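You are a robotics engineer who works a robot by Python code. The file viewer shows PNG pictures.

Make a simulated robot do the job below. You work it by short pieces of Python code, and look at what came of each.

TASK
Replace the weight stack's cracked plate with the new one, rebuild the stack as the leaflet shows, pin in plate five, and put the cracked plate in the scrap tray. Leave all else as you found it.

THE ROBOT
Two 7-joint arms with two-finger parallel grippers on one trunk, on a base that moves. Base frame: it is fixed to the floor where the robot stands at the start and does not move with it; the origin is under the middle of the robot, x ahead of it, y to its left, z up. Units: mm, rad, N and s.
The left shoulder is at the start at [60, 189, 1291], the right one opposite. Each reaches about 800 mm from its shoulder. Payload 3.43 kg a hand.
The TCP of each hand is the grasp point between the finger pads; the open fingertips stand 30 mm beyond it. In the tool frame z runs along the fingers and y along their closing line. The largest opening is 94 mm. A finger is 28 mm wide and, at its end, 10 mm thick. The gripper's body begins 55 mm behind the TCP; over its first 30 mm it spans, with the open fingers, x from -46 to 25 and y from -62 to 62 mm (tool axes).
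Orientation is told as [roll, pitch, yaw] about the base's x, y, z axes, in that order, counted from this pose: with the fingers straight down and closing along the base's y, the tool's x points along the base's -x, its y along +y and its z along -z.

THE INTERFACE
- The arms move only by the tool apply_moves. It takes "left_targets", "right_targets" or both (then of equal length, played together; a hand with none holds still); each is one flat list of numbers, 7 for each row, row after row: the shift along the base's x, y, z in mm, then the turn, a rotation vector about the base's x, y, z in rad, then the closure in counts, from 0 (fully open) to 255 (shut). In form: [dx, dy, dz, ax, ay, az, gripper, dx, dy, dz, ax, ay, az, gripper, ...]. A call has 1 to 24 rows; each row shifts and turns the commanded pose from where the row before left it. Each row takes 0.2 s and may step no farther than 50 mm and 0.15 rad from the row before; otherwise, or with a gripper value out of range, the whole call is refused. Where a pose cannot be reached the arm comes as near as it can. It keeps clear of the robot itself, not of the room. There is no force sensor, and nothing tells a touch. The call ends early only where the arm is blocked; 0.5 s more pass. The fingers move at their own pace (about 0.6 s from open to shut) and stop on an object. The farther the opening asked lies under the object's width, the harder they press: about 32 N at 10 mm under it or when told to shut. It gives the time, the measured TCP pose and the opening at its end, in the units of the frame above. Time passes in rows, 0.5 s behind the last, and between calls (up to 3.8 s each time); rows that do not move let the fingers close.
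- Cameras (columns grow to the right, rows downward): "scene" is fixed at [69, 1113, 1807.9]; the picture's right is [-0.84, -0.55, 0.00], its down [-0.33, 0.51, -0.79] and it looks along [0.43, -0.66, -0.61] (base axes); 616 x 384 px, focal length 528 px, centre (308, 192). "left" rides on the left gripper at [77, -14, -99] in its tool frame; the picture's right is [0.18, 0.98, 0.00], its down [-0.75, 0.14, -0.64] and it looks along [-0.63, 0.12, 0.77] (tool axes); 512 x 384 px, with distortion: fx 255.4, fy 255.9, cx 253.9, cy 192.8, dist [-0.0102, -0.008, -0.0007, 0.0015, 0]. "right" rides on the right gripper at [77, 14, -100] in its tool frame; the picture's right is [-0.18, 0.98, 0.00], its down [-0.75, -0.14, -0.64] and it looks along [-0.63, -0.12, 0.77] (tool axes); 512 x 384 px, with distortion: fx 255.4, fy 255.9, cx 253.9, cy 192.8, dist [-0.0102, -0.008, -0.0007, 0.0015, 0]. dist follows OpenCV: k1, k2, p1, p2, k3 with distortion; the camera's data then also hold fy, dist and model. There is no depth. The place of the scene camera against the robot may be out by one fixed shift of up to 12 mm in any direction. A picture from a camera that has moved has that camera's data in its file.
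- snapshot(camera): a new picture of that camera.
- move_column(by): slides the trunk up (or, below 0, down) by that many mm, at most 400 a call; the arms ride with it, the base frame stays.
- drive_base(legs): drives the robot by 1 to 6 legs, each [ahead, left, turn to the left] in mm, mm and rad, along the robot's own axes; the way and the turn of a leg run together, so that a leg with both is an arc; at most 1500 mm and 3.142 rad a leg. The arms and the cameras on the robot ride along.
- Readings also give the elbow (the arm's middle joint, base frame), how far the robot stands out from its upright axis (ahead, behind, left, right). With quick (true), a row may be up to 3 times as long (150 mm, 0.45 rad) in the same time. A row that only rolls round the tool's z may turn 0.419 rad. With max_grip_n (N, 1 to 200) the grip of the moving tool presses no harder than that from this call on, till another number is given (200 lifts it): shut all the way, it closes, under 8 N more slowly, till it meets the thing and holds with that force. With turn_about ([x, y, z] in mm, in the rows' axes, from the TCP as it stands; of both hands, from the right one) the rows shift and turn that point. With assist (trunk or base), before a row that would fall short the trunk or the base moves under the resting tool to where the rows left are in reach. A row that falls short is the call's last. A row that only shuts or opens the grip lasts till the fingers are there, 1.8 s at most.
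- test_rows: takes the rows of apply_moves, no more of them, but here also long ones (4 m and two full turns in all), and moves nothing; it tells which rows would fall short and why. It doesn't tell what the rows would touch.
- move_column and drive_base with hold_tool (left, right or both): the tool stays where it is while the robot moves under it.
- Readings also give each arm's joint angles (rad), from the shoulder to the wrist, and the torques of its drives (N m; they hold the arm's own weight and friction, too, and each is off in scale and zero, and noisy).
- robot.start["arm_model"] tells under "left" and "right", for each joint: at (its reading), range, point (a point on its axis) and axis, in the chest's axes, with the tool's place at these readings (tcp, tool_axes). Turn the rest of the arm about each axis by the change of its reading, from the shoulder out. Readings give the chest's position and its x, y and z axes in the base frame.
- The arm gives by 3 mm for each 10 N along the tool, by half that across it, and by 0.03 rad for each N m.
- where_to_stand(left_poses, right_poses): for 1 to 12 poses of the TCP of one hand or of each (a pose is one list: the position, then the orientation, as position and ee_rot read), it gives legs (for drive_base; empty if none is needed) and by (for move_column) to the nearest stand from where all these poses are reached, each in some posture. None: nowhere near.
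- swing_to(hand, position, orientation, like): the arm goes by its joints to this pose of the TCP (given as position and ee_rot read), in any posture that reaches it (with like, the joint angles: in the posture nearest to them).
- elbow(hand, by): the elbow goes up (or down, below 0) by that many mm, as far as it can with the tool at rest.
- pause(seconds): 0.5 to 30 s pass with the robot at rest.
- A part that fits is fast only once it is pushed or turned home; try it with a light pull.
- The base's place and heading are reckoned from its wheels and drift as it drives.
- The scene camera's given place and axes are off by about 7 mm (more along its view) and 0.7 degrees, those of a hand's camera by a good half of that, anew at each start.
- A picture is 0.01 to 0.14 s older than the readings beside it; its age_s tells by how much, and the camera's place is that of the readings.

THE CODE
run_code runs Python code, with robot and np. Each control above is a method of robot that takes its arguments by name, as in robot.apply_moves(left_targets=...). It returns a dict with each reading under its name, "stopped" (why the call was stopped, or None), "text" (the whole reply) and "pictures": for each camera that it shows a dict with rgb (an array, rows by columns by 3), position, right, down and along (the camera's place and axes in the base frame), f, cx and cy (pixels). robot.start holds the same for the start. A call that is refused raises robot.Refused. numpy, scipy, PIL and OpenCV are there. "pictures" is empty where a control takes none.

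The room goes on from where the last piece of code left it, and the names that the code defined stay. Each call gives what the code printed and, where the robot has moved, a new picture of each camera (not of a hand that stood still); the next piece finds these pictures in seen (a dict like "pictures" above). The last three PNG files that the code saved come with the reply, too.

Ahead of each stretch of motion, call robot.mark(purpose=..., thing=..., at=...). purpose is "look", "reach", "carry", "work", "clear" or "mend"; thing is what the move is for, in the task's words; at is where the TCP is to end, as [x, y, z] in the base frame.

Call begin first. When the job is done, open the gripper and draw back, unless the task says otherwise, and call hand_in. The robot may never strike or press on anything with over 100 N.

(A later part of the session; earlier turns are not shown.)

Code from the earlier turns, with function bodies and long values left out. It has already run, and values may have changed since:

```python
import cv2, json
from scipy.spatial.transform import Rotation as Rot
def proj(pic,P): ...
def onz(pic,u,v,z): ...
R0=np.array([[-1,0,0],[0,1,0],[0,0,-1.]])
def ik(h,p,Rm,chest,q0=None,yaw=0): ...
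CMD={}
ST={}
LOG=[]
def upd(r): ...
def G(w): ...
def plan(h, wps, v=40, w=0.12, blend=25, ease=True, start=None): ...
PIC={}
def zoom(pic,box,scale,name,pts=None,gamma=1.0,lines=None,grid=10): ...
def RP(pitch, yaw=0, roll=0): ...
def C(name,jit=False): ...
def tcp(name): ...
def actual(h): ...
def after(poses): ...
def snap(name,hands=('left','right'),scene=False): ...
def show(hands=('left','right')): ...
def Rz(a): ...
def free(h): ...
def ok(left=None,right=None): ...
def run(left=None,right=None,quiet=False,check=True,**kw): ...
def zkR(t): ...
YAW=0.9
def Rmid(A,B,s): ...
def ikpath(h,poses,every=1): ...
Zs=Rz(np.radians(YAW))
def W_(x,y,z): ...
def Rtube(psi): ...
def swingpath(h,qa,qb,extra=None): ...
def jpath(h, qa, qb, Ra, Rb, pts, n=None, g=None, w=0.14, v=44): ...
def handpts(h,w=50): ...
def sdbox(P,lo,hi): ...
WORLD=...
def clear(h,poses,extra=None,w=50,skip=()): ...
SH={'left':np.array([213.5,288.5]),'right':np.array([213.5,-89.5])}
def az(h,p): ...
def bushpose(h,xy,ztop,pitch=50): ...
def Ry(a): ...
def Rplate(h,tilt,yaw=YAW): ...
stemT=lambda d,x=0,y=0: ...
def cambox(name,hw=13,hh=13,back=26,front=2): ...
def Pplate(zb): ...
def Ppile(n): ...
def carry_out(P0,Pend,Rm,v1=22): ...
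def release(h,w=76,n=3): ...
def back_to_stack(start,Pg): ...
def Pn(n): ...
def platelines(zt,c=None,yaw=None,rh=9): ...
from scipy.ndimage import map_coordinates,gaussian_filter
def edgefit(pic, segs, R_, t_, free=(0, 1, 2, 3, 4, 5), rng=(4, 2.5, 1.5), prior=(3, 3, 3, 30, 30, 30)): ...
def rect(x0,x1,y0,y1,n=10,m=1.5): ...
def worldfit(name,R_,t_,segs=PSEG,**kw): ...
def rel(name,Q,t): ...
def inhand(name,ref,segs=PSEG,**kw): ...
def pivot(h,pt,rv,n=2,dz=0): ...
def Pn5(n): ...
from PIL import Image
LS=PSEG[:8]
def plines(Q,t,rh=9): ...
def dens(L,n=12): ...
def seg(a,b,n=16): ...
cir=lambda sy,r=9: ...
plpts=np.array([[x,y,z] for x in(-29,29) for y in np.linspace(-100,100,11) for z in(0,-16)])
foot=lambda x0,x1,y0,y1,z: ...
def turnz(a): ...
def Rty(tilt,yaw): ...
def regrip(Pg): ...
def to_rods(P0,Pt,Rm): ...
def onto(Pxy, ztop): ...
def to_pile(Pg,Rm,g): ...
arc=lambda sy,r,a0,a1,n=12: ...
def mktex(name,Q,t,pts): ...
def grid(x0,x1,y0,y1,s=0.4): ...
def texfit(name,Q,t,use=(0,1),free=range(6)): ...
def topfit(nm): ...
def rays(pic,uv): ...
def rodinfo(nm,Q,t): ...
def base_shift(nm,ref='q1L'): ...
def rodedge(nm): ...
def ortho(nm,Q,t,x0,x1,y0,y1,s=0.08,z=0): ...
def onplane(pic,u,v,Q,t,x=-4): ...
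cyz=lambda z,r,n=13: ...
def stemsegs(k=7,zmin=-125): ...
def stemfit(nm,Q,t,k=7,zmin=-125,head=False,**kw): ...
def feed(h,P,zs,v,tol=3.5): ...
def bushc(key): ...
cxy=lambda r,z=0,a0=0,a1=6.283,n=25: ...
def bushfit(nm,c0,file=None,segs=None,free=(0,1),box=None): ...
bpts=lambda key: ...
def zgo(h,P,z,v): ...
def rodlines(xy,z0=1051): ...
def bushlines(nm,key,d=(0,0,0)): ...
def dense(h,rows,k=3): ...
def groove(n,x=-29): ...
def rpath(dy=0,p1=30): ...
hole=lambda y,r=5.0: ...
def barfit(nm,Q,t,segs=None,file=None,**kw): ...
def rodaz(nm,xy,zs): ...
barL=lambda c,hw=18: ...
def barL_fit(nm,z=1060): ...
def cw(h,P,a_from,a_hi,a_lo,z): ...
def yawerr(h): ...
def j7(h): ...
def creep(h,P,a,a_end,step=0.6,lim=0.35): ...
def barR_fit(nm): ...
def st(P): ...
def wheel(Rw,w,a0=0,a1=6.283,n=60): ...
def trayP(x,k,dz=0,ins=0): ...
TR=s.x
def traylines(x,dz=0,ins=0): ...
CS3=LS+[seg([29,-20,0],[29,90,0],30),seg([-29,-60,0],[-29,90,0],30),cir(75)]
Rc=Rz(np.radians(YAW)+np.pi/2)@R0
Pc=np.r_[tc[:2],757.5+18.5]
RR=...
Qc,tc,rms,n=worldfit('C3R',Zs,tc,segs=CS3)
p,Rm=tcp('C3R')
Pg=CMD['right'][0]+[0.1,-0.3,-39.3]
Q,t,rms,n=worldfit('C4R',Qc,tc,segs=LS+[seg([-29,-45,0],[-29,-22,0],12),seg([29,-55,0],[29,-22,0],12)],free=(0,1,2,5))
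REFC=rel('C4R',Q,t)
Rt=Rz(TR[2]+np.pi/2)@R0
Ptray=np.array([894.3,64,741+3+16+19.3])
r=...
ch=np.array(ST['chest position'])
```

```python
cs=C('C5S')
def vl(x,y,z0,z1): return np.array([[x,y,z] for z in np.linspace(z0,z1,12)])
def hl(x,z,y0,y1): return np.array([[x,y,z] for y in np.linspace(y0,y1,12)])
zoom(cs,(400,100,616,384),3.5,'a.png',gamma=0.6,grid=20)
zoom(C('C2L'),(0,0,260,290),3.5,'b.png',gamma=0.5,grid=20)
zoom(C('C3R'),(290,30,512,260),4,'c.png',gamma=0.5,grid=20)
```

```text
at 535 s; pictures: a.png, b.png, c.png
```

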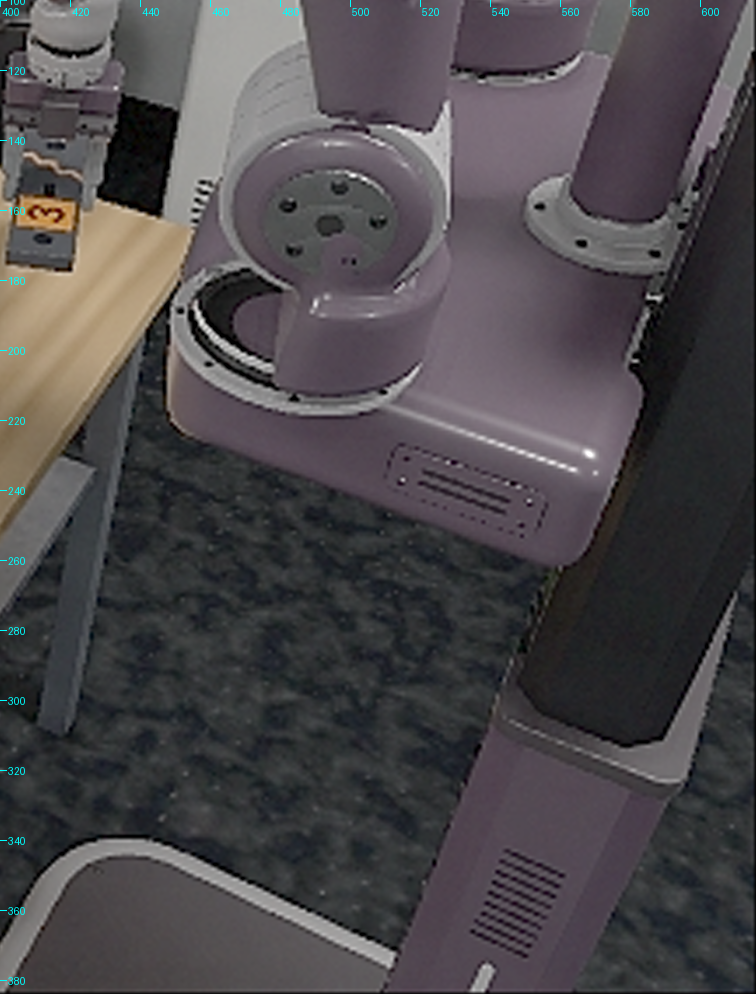

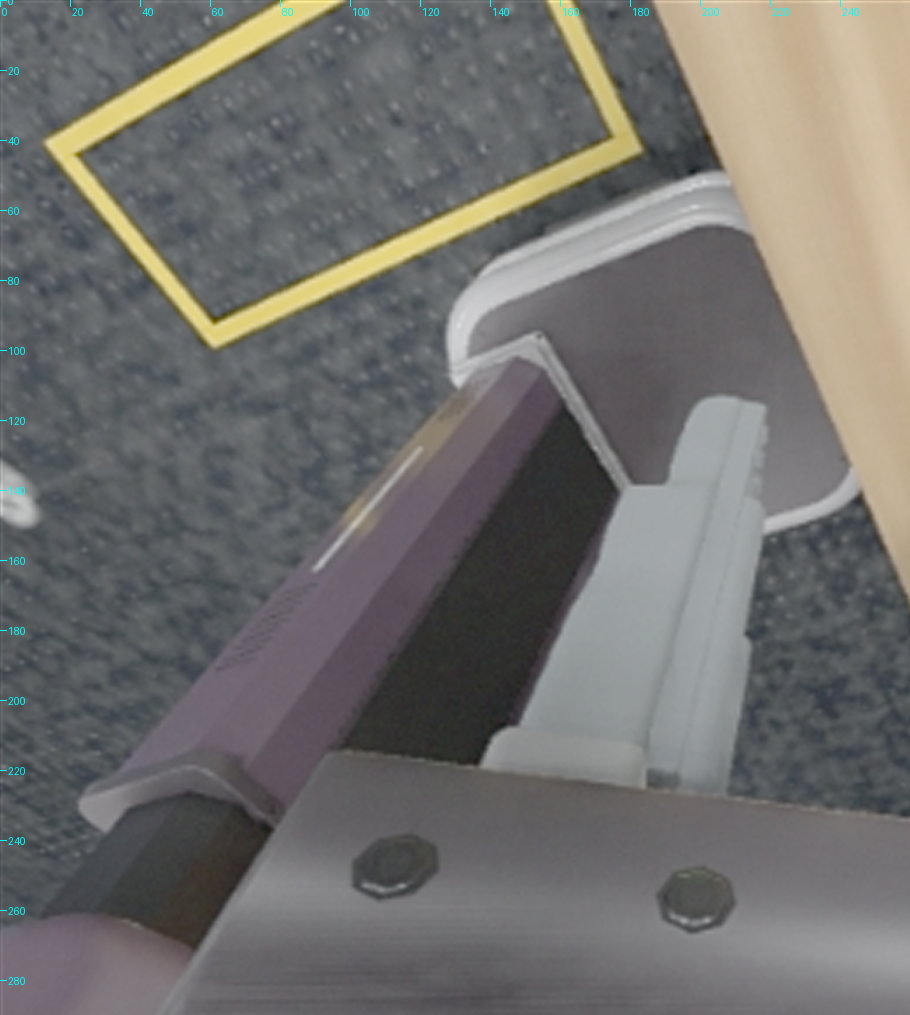

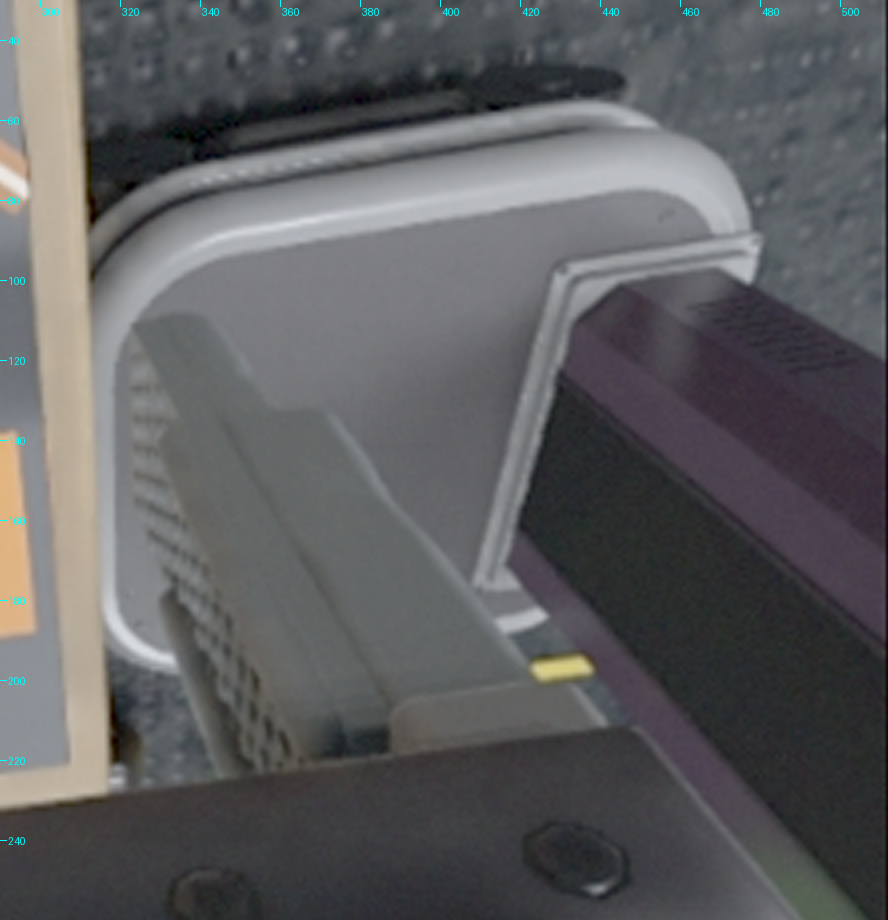

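```python
def tri2(obs):
    A=np.zeros((3,3));b=np.zeros(3)
    for nm,u,v in obs:
        pic=C(nm);c_=np.array(pic['position']);d=onz(pic,u,v,c_[2]-500)-c_;d/=np.linalg.norm(d);M=np.eye(3)-np.outer(d,d);A+=M;b+=M@c_
    P=np.linalg.solve(A,b);return P.round(0),[np.round(np.ravel(proj(C(nm),P))-[u,v],1).tolist() for nm,u,v in obs]
print('column foot front-left',tri2([('C2L',154,95.5),('C3R',409,177)]))
print('column collar front-left',tri2([('C2L',58,213),('C5S',542,303)]))
def ony(pic,u,v,y):
    c_=np.array(pic['position']);d=onz(pic,u,v,c_[2]-500)-c_;return (c_+d*(y-c_[1])/d[1]).round(0)
print('chest side',ony(cs,451,222,371),ony(cs,447,205,360),ony(cs,560,261,371))
def onx(pic,u,v,x):
    c_=np.array(pic['position']);d=onz(pic,u,v,c_[2]-500)-c_;return (c_+d*(x-c_[0])/d[0]).round(0)
print('leg foot',onz(cs,416,310,0).round(0),'shelf',onx(cs,426,234,480),onx(cs,426,234,460))
print('base front',onz(C('C3R'),316,170,260).round(0),onz(cs,410,355,260).round(0))
```

```text
column foot front-left (array([ 62., 230., 254.]), [[-0.3, 0.2], [-0.5, -0.0]])
column collar front-left (array([ 59., 225., 904.]), [[-0.1, 3.5], [-1.9, 2.7]])
chest side [ 246.  371. 1161.] [ 262.  360. 1187.] [  58.  371. 1164.]
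leg foot [ 491. -368.    0.] shelf [ 480. -281.  514.] [ 460. -213.  576.]
base front [359. 145. 260.] [369.  36. 260.]
at 535 s; pictures: none, as the robot has not moved
```

```python
b0=np.array(ST['robot x, y, heading'])
r=robot.drive_base(legs=[[215,0,0]]);upd(r);LOG.append(r);print(r['stopped'],r['text'][:300])
b1=np.array(ST['robot x, y, heading']);print(b0,b1)
Z=Rz(b1[2]-b0[2])
for h in('left','right'):
    CMD[h][0]=np.r_[b1[:2],0]+Z@(CMD[h][0]-np.r_[b0[:2],0]);CMD[h][1]=Z@CMD[h][1]
    SH[h]=b1[:2]+(Z@np.r_[np.array(SH[h])-b0[:2],0])[:2]
show();snap('C6',scene=True)
```

```text
None clock: 536.5
left_position: [747.6, 369.4, 1159.1]
left_ee_rot: [-0.007, -0.002, -2.083]
left_grip_width: 50.1
left_joint angles: [0.255, 0.068, 0.536, 1.868, 0.0, 0.67, -2.342]
left_joint torques: [0.35, -10.57, -7.97, -3.49, -0.02, 0.06, -0.09]
left_elbow: [550.1, 316.6, 1557.8]
right_position: [7
[150.8 100.4   0. ] [362.8   97.6    0.01]
left cmd [ 740.6  369.1 1160. ] err [ 5.7  0.2 -1.5] mrad [ 1.  8. -4.] w 50.1
   q [0.255, 0.068, 0.536, 1.868, 0.0, 0.67, -2.342] tau [0.35, -10.57, -7.97, -3.49, -0.02, 0.06, -0.09]
right cmd [ 753.6 -215.9  890. ] err [5.2 1.3 0.1] mrad [-3.  3.  3.] w 57.7
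   q [0.365, 0.775, 0.836, 1.367, -0.009, 0.157, -2.271] tau [0.96, -20.12, -10.06, -2.03, 0.11, 0.15, -0.06]
stopped None t 536.5 chest [375.5, 95.8, 1286.4]
at 536 s; pictures: scene, right, left
```

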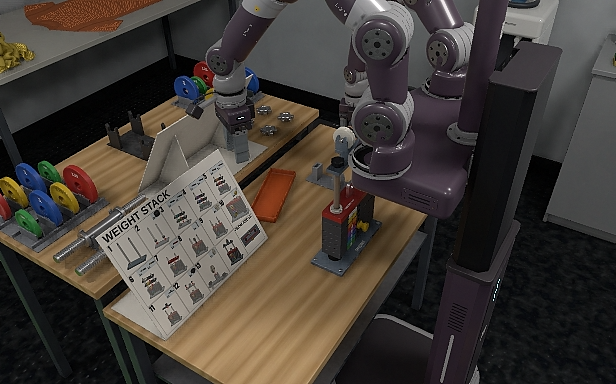

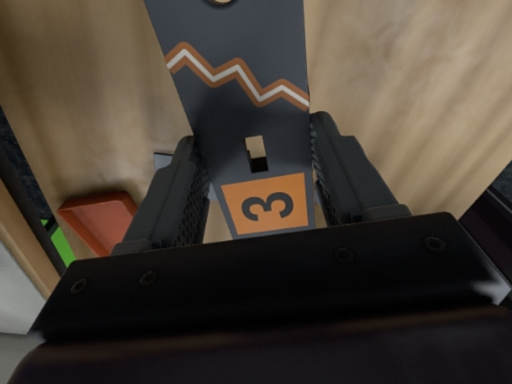

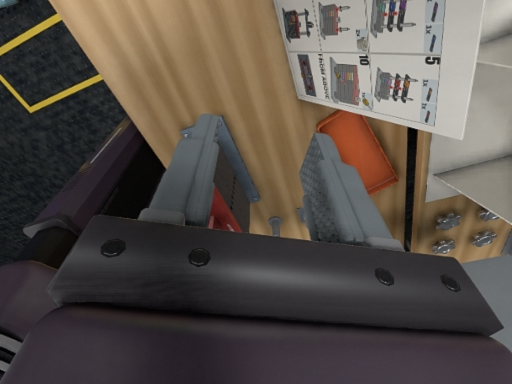

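```python
r=plan('right',[(Ptray+[-25,-50,100],Rt),(Ptray+[0,0,48],)],v=32,blend=40)
ikpath('right',r,3);clear('right',r,extra=plpts@REFC[0].T+REFC[1],w=58,skip=('crack',))
run(right=r);snap('C7',scene=True);show(('left',))
zoom(C('C7R'),(100,0,420,250),4,'a.png',lines=traylines(TR),gamma=0.7,grid=20)
```

```text
1 [ 760. -202.  889.] [ 0.32  0.78  0.84  1.37 -0.    0.15 -2.23] 0.0 cam [ 777. -289.  998.]
4 [ 802. -120.  886.] [ 0.07  0.85  0.79  1.29 -0.    0.22 -1.99] 0.0 cam [ 818. -207.  994.]
7 [843. -38. 882.] [-0.13  0.97  0.68  1.14 -0.    0.35 -1.78] 0.0 cam [ 859. -125.  990.]
10 [880.  36. 856.] [-0.28  1.23  0.51  0.88 -0.    0.52 -1.63] 0.0 cam [896. -51. 965.]
clearance {}
right cmd [894.3  64.  827.3] err [3.1 2.1 2.3] mrad [-5.  1.  6.] w 57.7
   q [-0.319, 1.463, 0.36, 0.674, -0.007, 0.644, -1.588] tau [0.23, -26.48, -14.01, -8.33, 0.03, 0.03, 0.0]
stopped None t 540.1 chest [369.2, 98.4, 1287.4]
left cmd [ 740.6  369.1 1160. ] err [ 3.   2.3 -1.1] mrad [-2.  5. -3.] w 50.1
   q [0.251, 0.077, 0.534, 1.859, 0.0, 0.674, -2.34] tau [0.08, -9.58, -8.29, -3.89, -0.09, 0.03, -0.02]
stopped None t 540.1 chest [369.2, 98.4, 1287.4]
at 540 s; pictures: scene, right, a.png
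```

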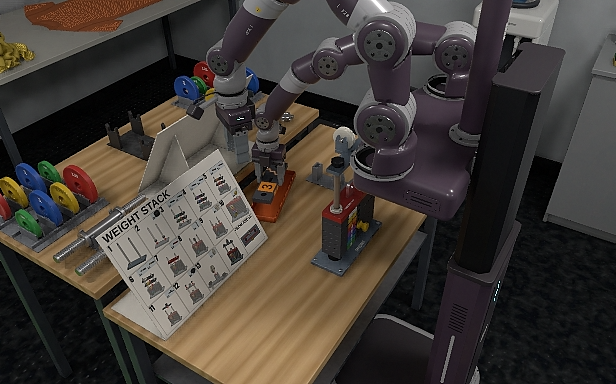

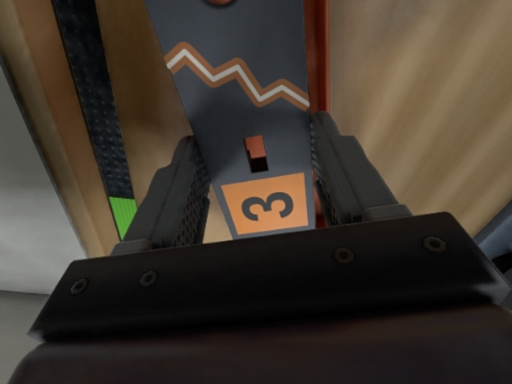

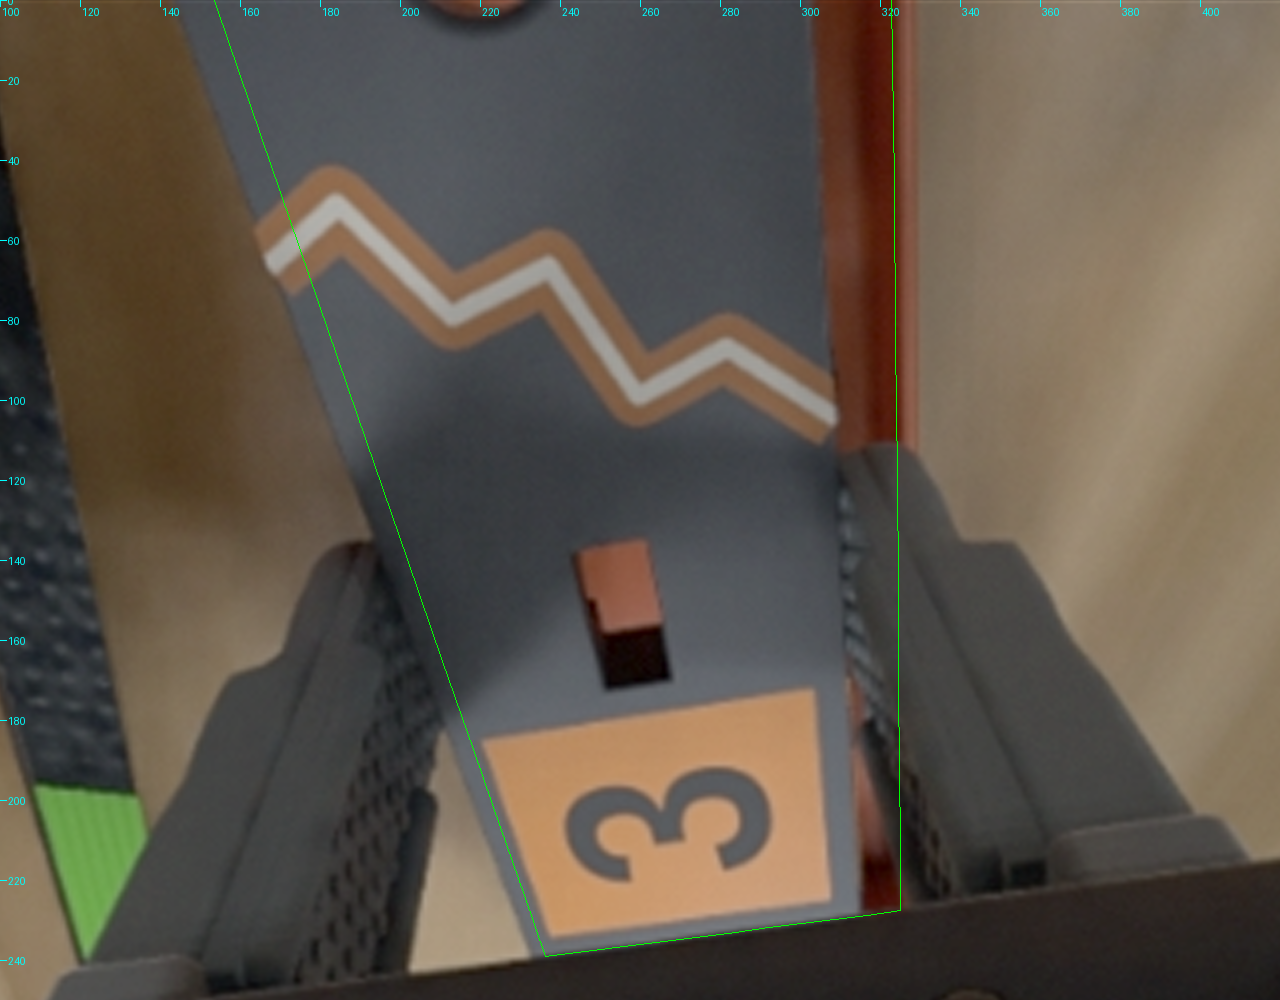

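```python
def intray(P): return (Rz(-TR[2])@(np.array(P)-np.r_[TR[:2],0])).round(1)
img=np.asarray(PIC['C7R']['rgb']).astype(float)
for v in(5,30,55,80,105):
    row=gaussian_filter(img[v-3:v+4,318:338,2].mean(0),0.6);g=np.diff(row);j=g.argmax();u=318+j+0.5+0.5*(g[j-1]-g[j+1])/(g[j-1]-2*g[j]+g[j+1])
    print(v,round(u,1),intray(onz(C('C7R'),u,v,760.5)))
p,Rm=tcp('C7R');pc=p+Rm@REFC[1];print('plate in tray frame',intray(pc),1000*Rot.from_matrix(Rz(TR[2]).T@Rm@REFC[0]).as_rotvec())
# old view of the same outer edge
print([intray(onz(C('x7R'),u,v,760.5)) for u,v in[(330,104.5),(420,68.5),(500,36)]])
pl=lambda z:np.array([[29,100,z],[29,-100,z],[-29,-100,z],[-29,100,z],[29,100,z]])@(Rm@REFC[0]).T+pc
zoom(C('C7L'),(300,90,420,210),8,'a.png',lines=traylines(TR)+dens([pl(0)]),gamma=0.7)
zoom(C('C7S'),(235,150,305,230),12,'b.png',lines=traylines(TR)+dens([pl(0)]),gamma=0.7)
```

```text
5 324.7 [-44.6 -53.  760.5]
30 324.8 [-44.5 -41.4 760.5]
55 325.4 [-44.8 -28.4 760.5]
80 325.4 [-44.7 -14.1 760.5]
105 325.7 [-44.7   2.  760.5]
plate in tray frame [  2.9   2.  809.8] [-9.55  4.97  4.81]
[array([ 40.2, -87.7, 760.5]), array([ 43. ,  14.2, 760.5]), array([ 43.5,  89.5, 760.5])]
at 540 s; pictures: a.png, b.png
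```

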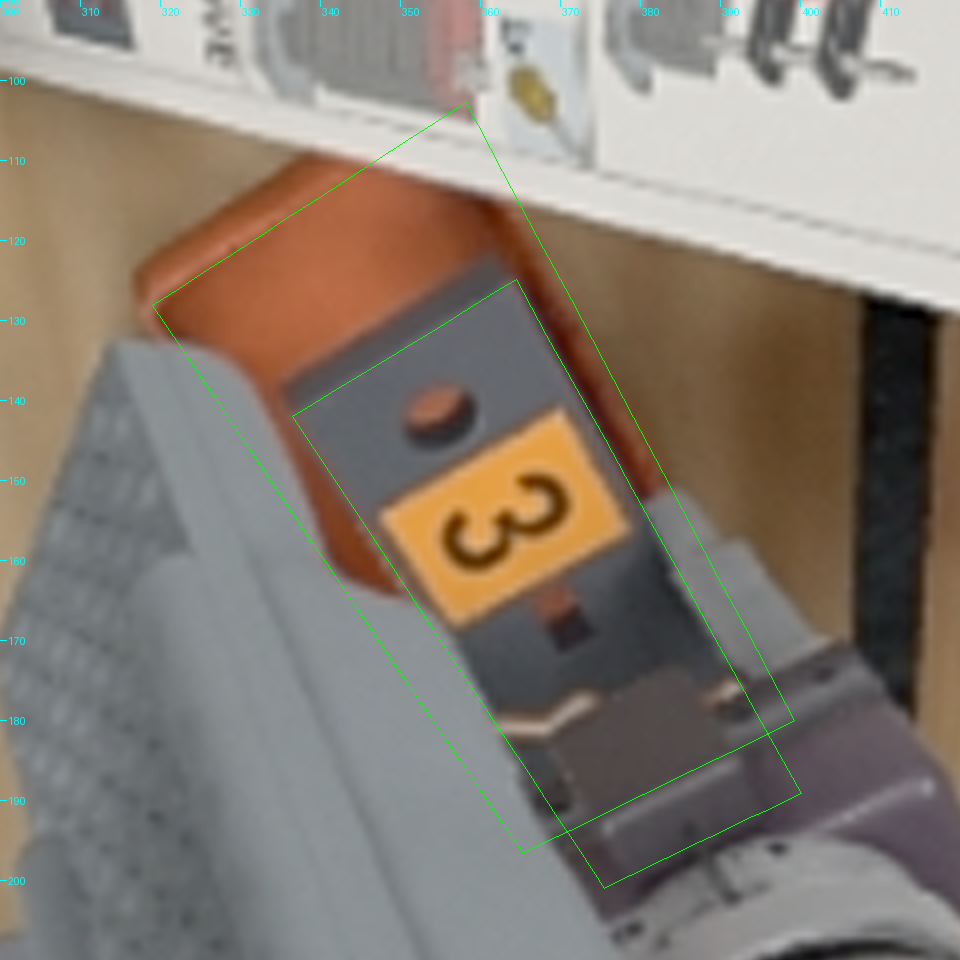

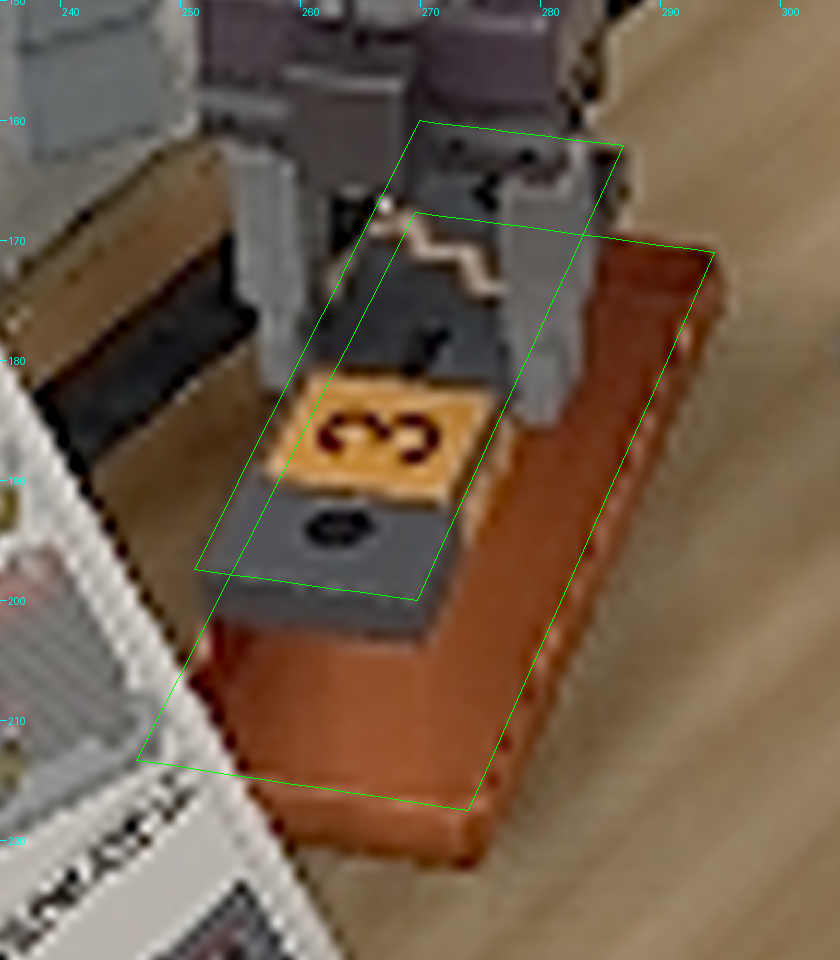

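```python
c=CMD['right'];Pt_=c[0]+Rz(TR[2])@[-4.8,-1.2,0]
r=plan('right',[(Pt_+[0,0,-18],),(Pt_+[0,0,-36],)],v=8,ease=False,blend=6)
run(right=r);snap('C8',scene=True)
p,Rm=tcp('C8R');pc=p+Rm@REFC[1];print('plate in tray frame',intray(pc))
img=np.asarray(PIC['C8R']['rgb']).astype(float)
zoom(C('C8R'),(110,0,400,200),4.5,'a.png',gamma=0.6,grid=20)
```

```text
right cmd [890.2  61.3 791.3] err [2.7 0.3 2.6] mrad [-3. -0.  7.] w 57.7
   q [-0.314, 1.613, 0.302, 0.579, -0.007, 0.646, -1.595] tau [0.41, -26.99, -13.13, -7.67, 0.03, -0.12, -0.02]
stopped None t 541.4 chest [369.3, 98.3, 1287.4]
plate in tray frame [ -2.9  -0.8 774.1]
at 541 s; pictures: scene, right, a.png
```

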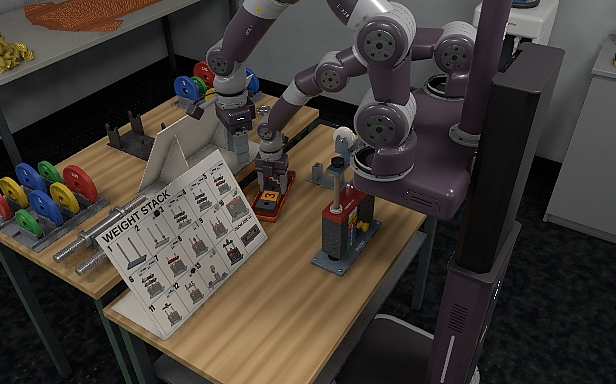

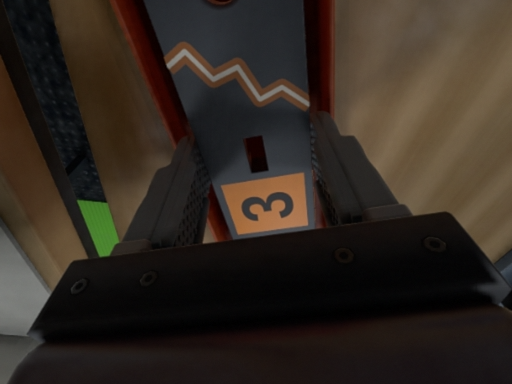

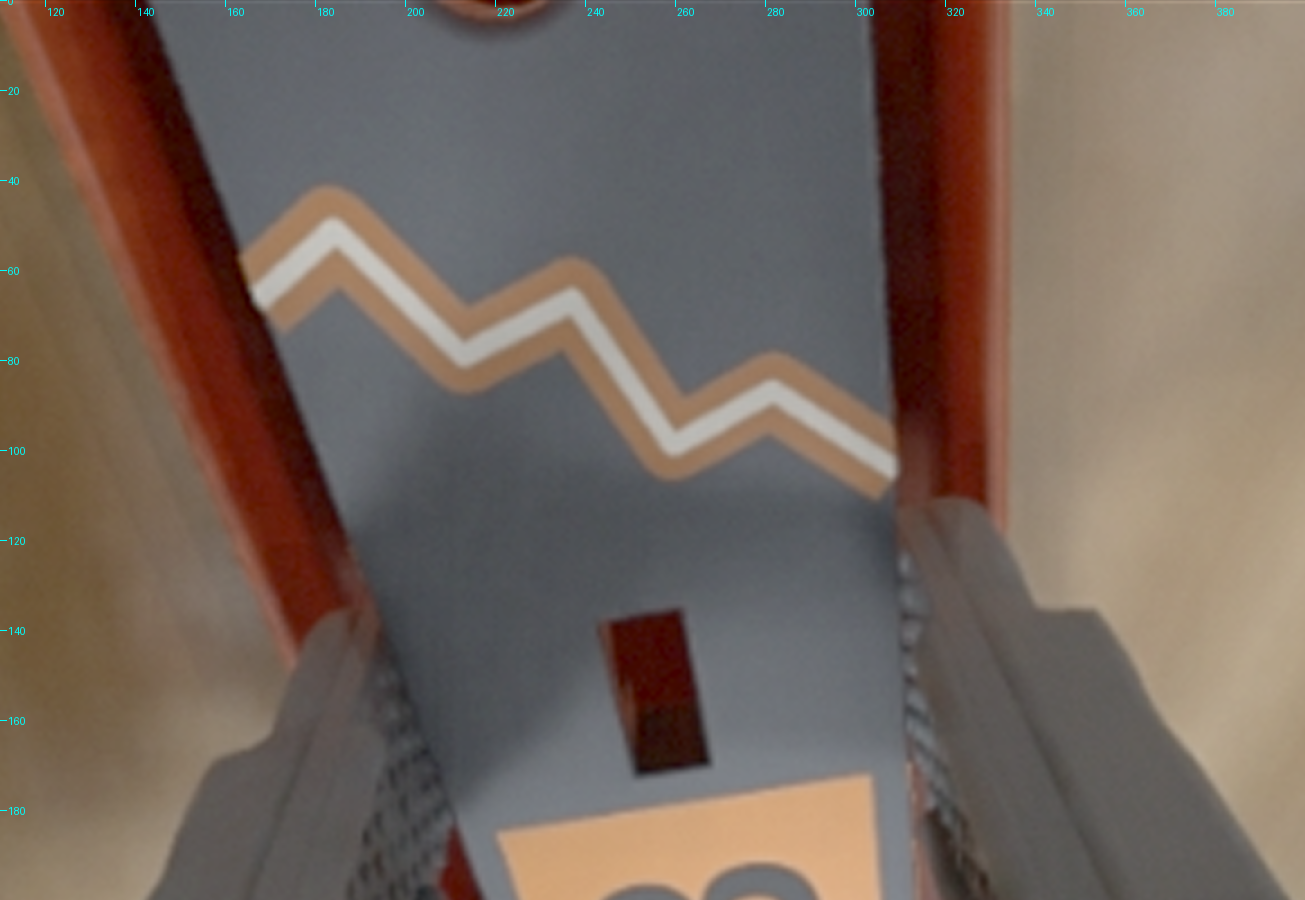

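```python
pic=C('C8R');Qp=Rm@REFC[0]
inpl=lambda P:(Qp.T@(np.array(P)-pc)).round(1)
for nme,pts in(('near inner',[(329.8,10),(329.3,60),(329.2,100)]),('near outer',[(334.8,10),(334.5,60),(333.8,110)]),('far inner',[(120,10),(142.5,62),(166.5,120)]),('far outer',[(113.5,10),(137.5,62),(162,120)])):
    print(nme,[inpl(onz(pic,u,v,760.5))[:2].tolist() for u,v in pts])
def ontoolx(pic,u,v,x,nm='C8R'):
    p,Rm=tcp(nm);c_=np.array(pic['position']);d=onz(pic,u,v,c_[2]-300)-c_;cl=Rm.T@(c_-p);dl=Rm.T@d;return (cl+dl*(x-cl[0])/dl[0]).round(1)
print('finger outline',[ontoolx(pic,u,v,14).tolist() for u,v in[(310,113),(326,111),(331,116),(336,126),(340,135),(353,135.5)]])
```

```text
near inner [[-42.0, -56.0], [-41.7, -36.4], [-41.6, -17.3]]
near outer [[-44.1, -55.6], [-44.1, -35.9], [-44.0, -11.4]]
far inner [[45.0, -72.9], [44.7, -52.2], [44.9, -23.0]]
far outer [[47.7, -73.5], [47.0, -52.7], [47.3, -23.5]]
finger outline [[14.0, 30.7, 28.1], [14.0, 38.5, 27.0], [14.0, 39.4, 20.5], [14.0, 39.1, 9.7], [14.0, 38.7, 1.2], [14.0, 43.4, -1.0]]
at 541 s; pictures: none, as the robot has not moved
```

```python
c=CMD['right'];Pt_=c[0]+Rz(TR[2])@[1.5,0,0]
run(right=plan('right',[(Pt_+[0,0,-3],),(Pt_+[0,0,-12],)],v=3.2,ease=False,blend=0))
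for dz in(-14.5,-16.5,-18):
    run(right=[(Pt_+[0,0,dz],Rt,255)],quiet=True,check=False);e=actual('right')[0]-CMD['right'][0];t2=ST['right_joint torques'][1];print(dz,e.round(1),ST['right_joint torques'])
    if t2>-24.8: break
snap('C9',hands=('right',))
```

```text
right cmd [891.6  61.8 779.3] err [2.  1.3 1.3] mrad [-0.  0.  7.] w 57.7
   q [-0.314, 1.703, 0.243, 0.515, -0.002, 0.677, -1.599] tau [-0.06, -25.56, -13.55, -8.38, -0.01, 0.03, 0.04]
stopped None t 542.6 chest [369.1, 98.3, 1287.4]
-14.5 [2.9 1.2 3.4] [0.3, -23.79, -11.75, -6.65, 0.02, -0.04, 0.03]
at 543 s; pictures: scene, right
```

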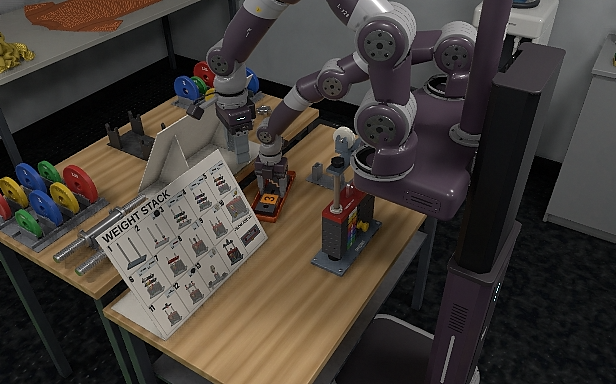

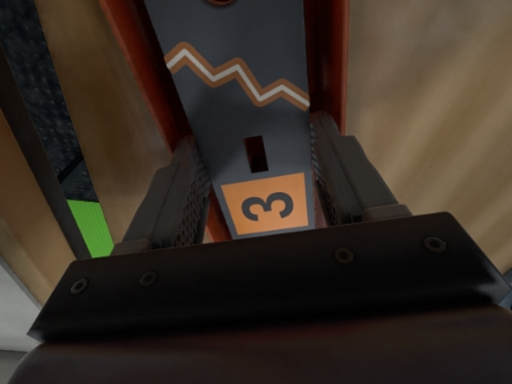

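```python
c=CMD['right']
r0=[(c[0],c[1],G(63))]*3
r=r0+plan('right',[(c[0]+[0,0,16],)],v=8,ease=False,start=after(r0))
r+=plan('right',[(c[0]+[0,0,70],None,G(70)),([800,-70,980],None,G(80))],v=32,blend=30,start=after(r))
clear('right',r[6:],w=80,skip=('crack',))
robot.mark(purpose='clear',thing='cracked plate',at=[800,-70,980])
run(right=r);snap('D0',scene=True)
zoom(C('D0S'),(235,105,400,285),6,'a.png',gamma=0.75,grid=20)
zoom(C('D0L'),(290,85,420,215),7,'b.png',lines=traylines(TR),gamma=0.8)
```

```text
clearance {}
right cmd [800. -70. 980.] err [2.3 4.  0.3] mrad [-1.  3.  2.] w 79.9
   q [-0.058, 0.562, 0.754, 1.468, 0.0, 0.36, -1.852] tau [0.08, -14.11, -9.43, -3.5, -0.02, 0.07, 0.03]
stopped None t 547.1 chest [367.9, 98.0, 1286.1]
at 547 s; pictures: scene, right, a.png, b.png
```

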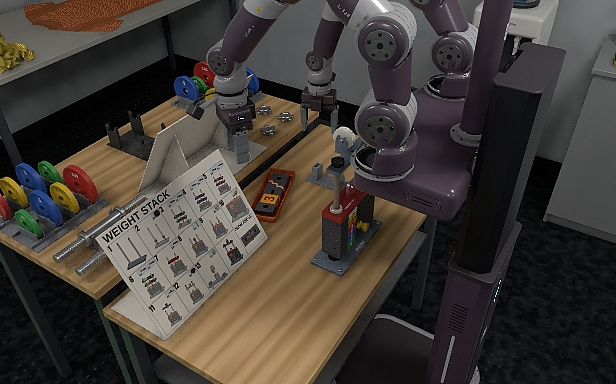

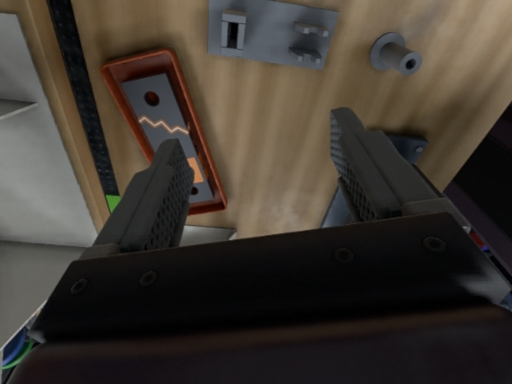

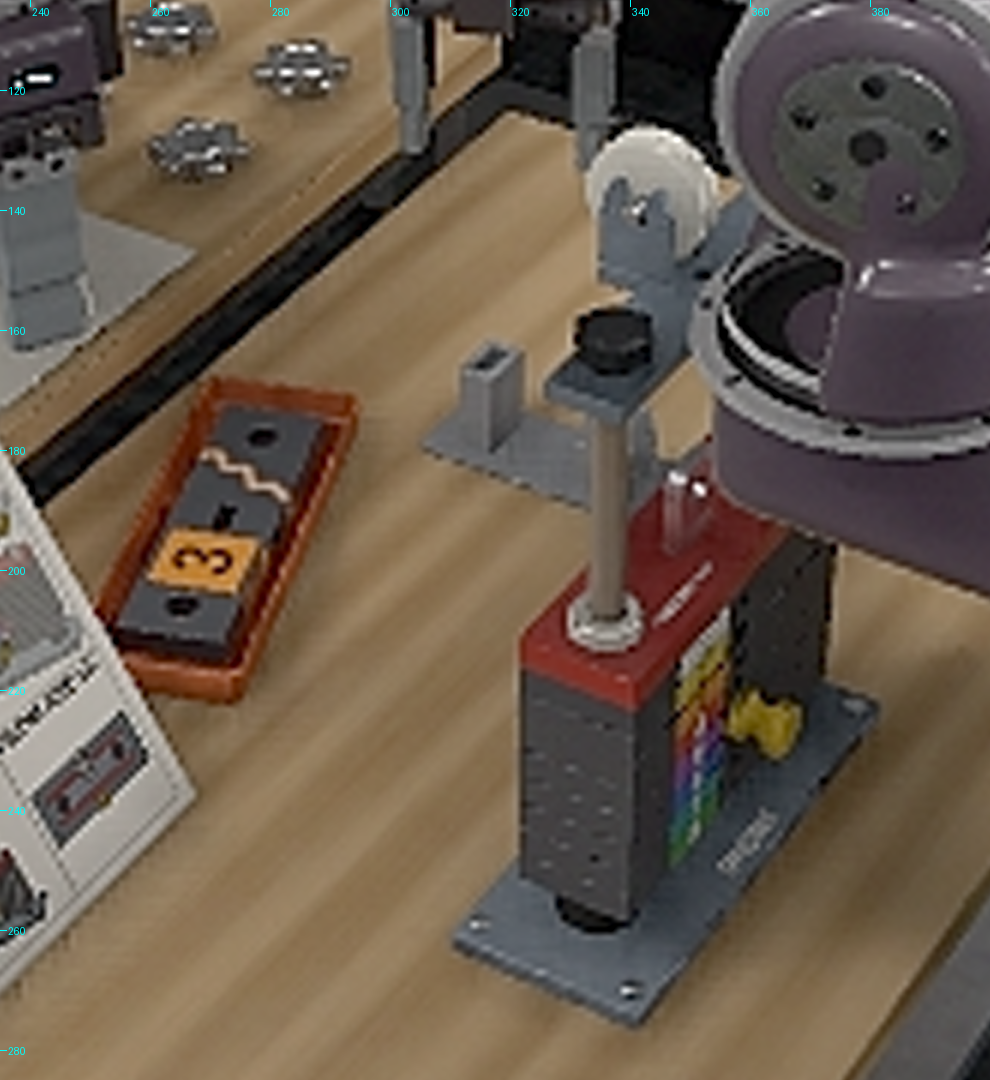

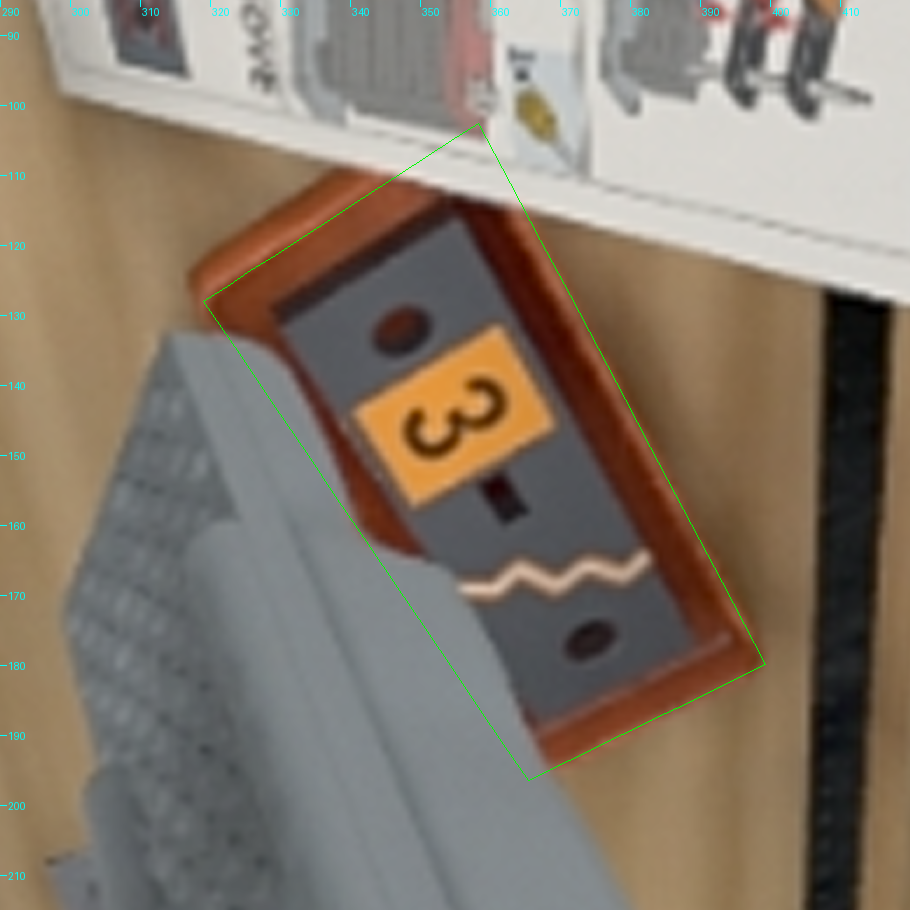

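```python
a=np.asarray(robot.start['pictures']['scene']['rgb']);b=np.asarray(PIC['D0S']['rgb'])
Image.fromarray(np.hstack([cv2.resize(x[30:370,0:470],None,fx=1.7,fy=1.7,interpolation=cv2.INTER_CUBIC) for x in(a,b)])).save('a.png')
Image.fromarray(np.hstack([cv2.resize(x[115:285,295:395],None,fx=6,fy=6,interpolation=cv2.INTER_CUBIC) for x in(a,np.asarray(PIC['C5S']['rgb']))])).save('b.png')
im=np.asarray(PIC['y3L']['rgb'])[85:235,90:500][::-1,::-1]
Image.fromarray(cv2.resize((255*(im/255.)**0.7).astype(np.uint8),None,fx=3.6,fy=3.6,interpolation=cv2.INTER_CUBIC)).save('c.png')
```

```text
at 547 s; pictures: a.png, b.png, c.png
```

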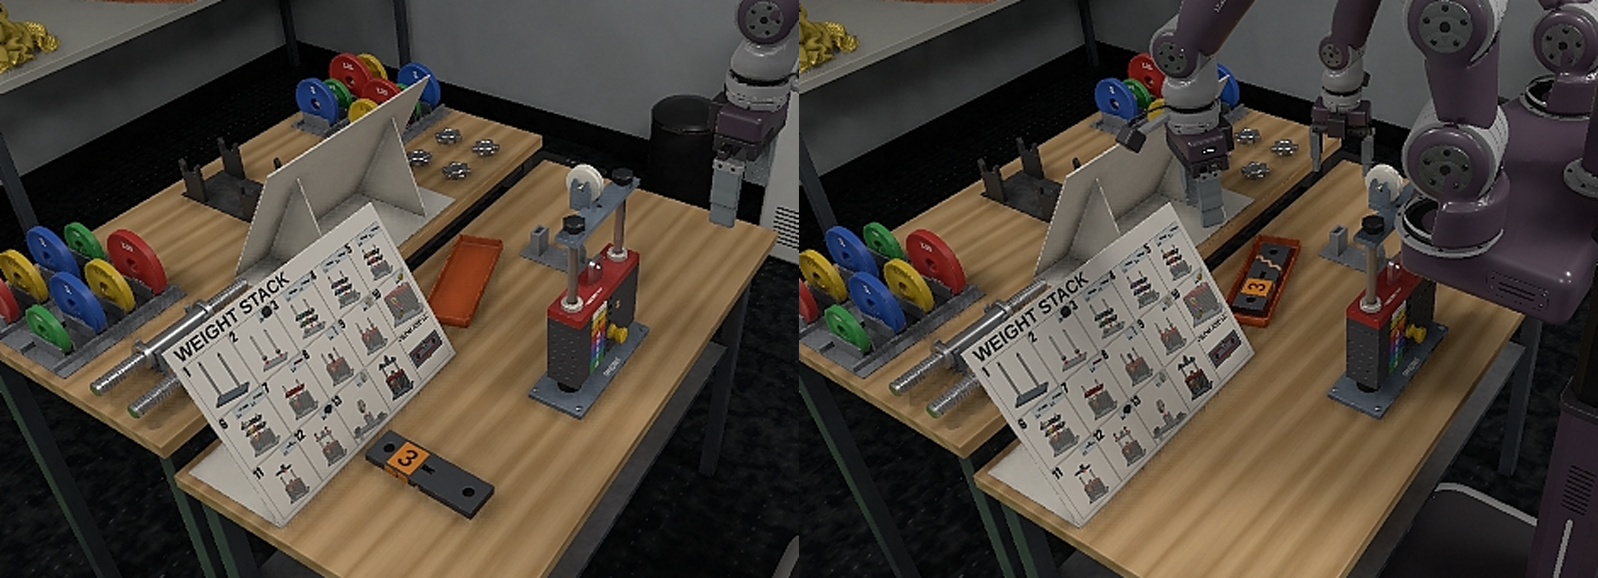

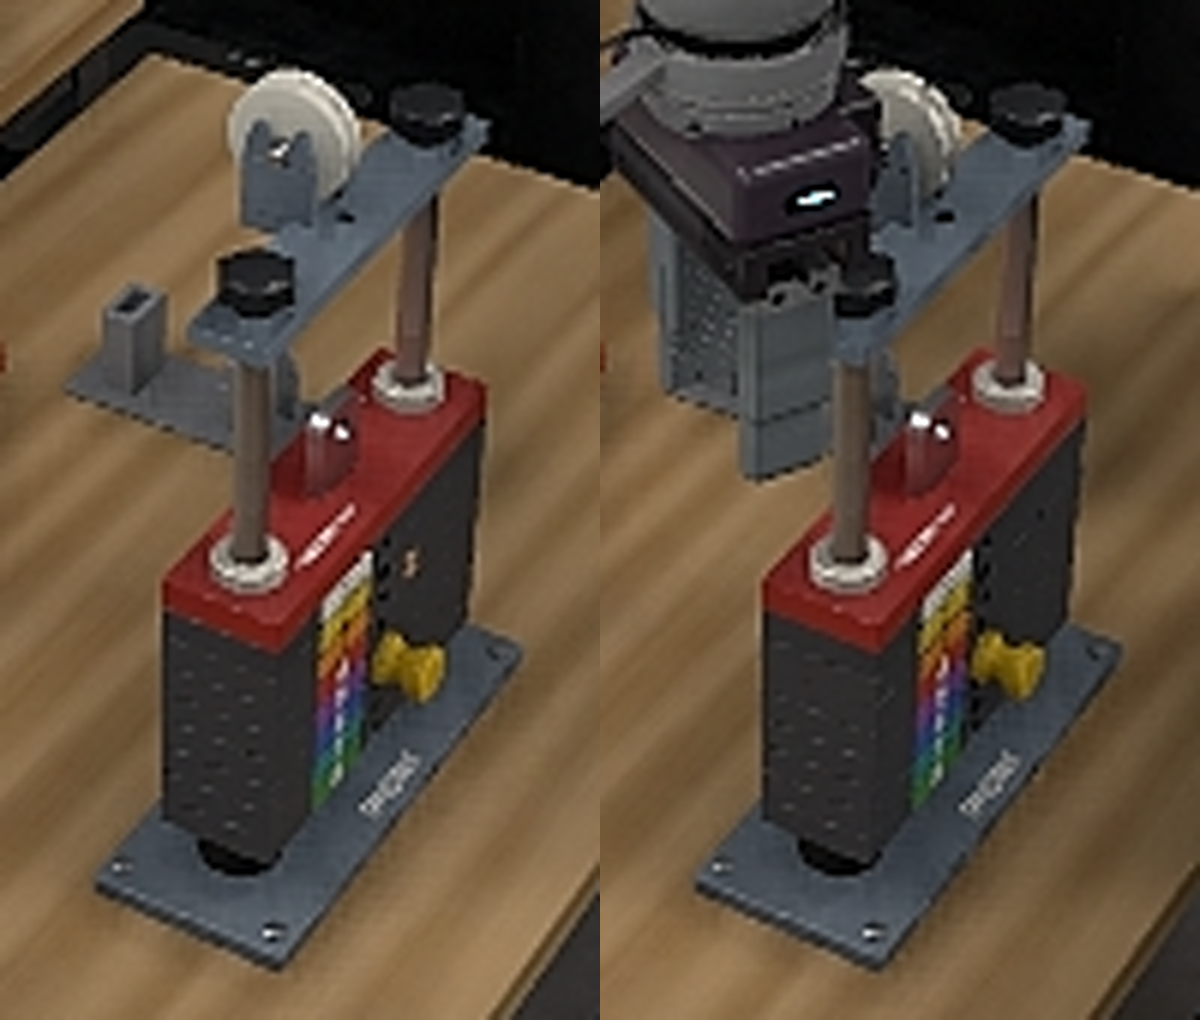

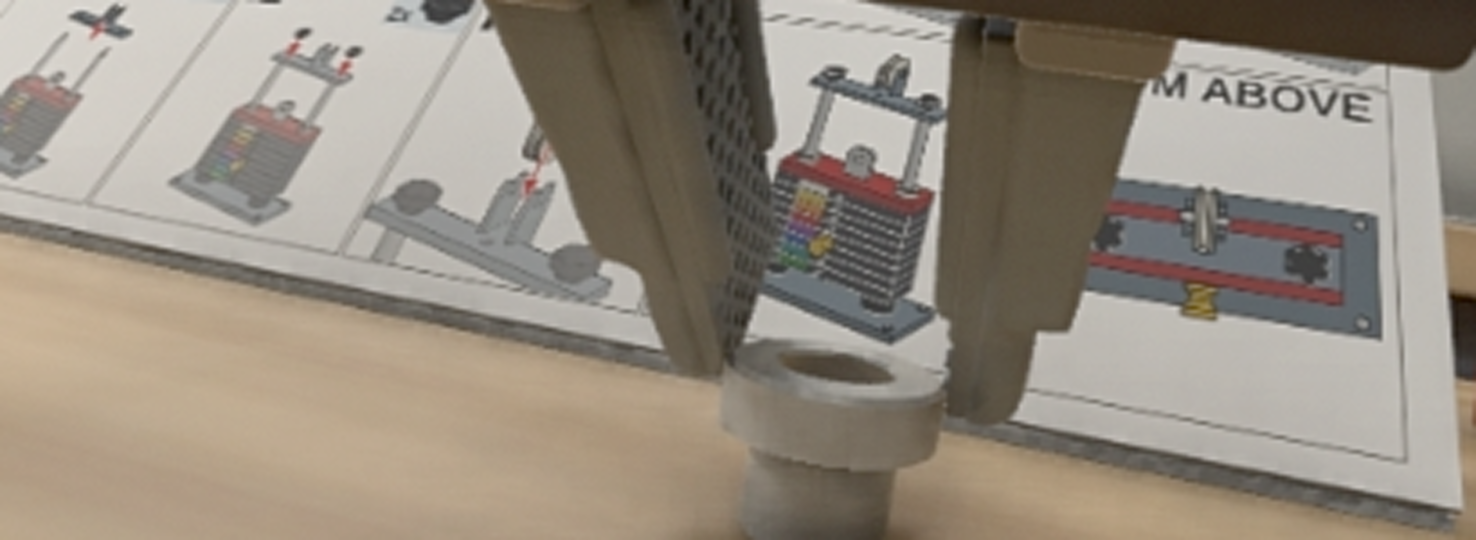

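Request:
hand_in()

```text
Handed in.
```

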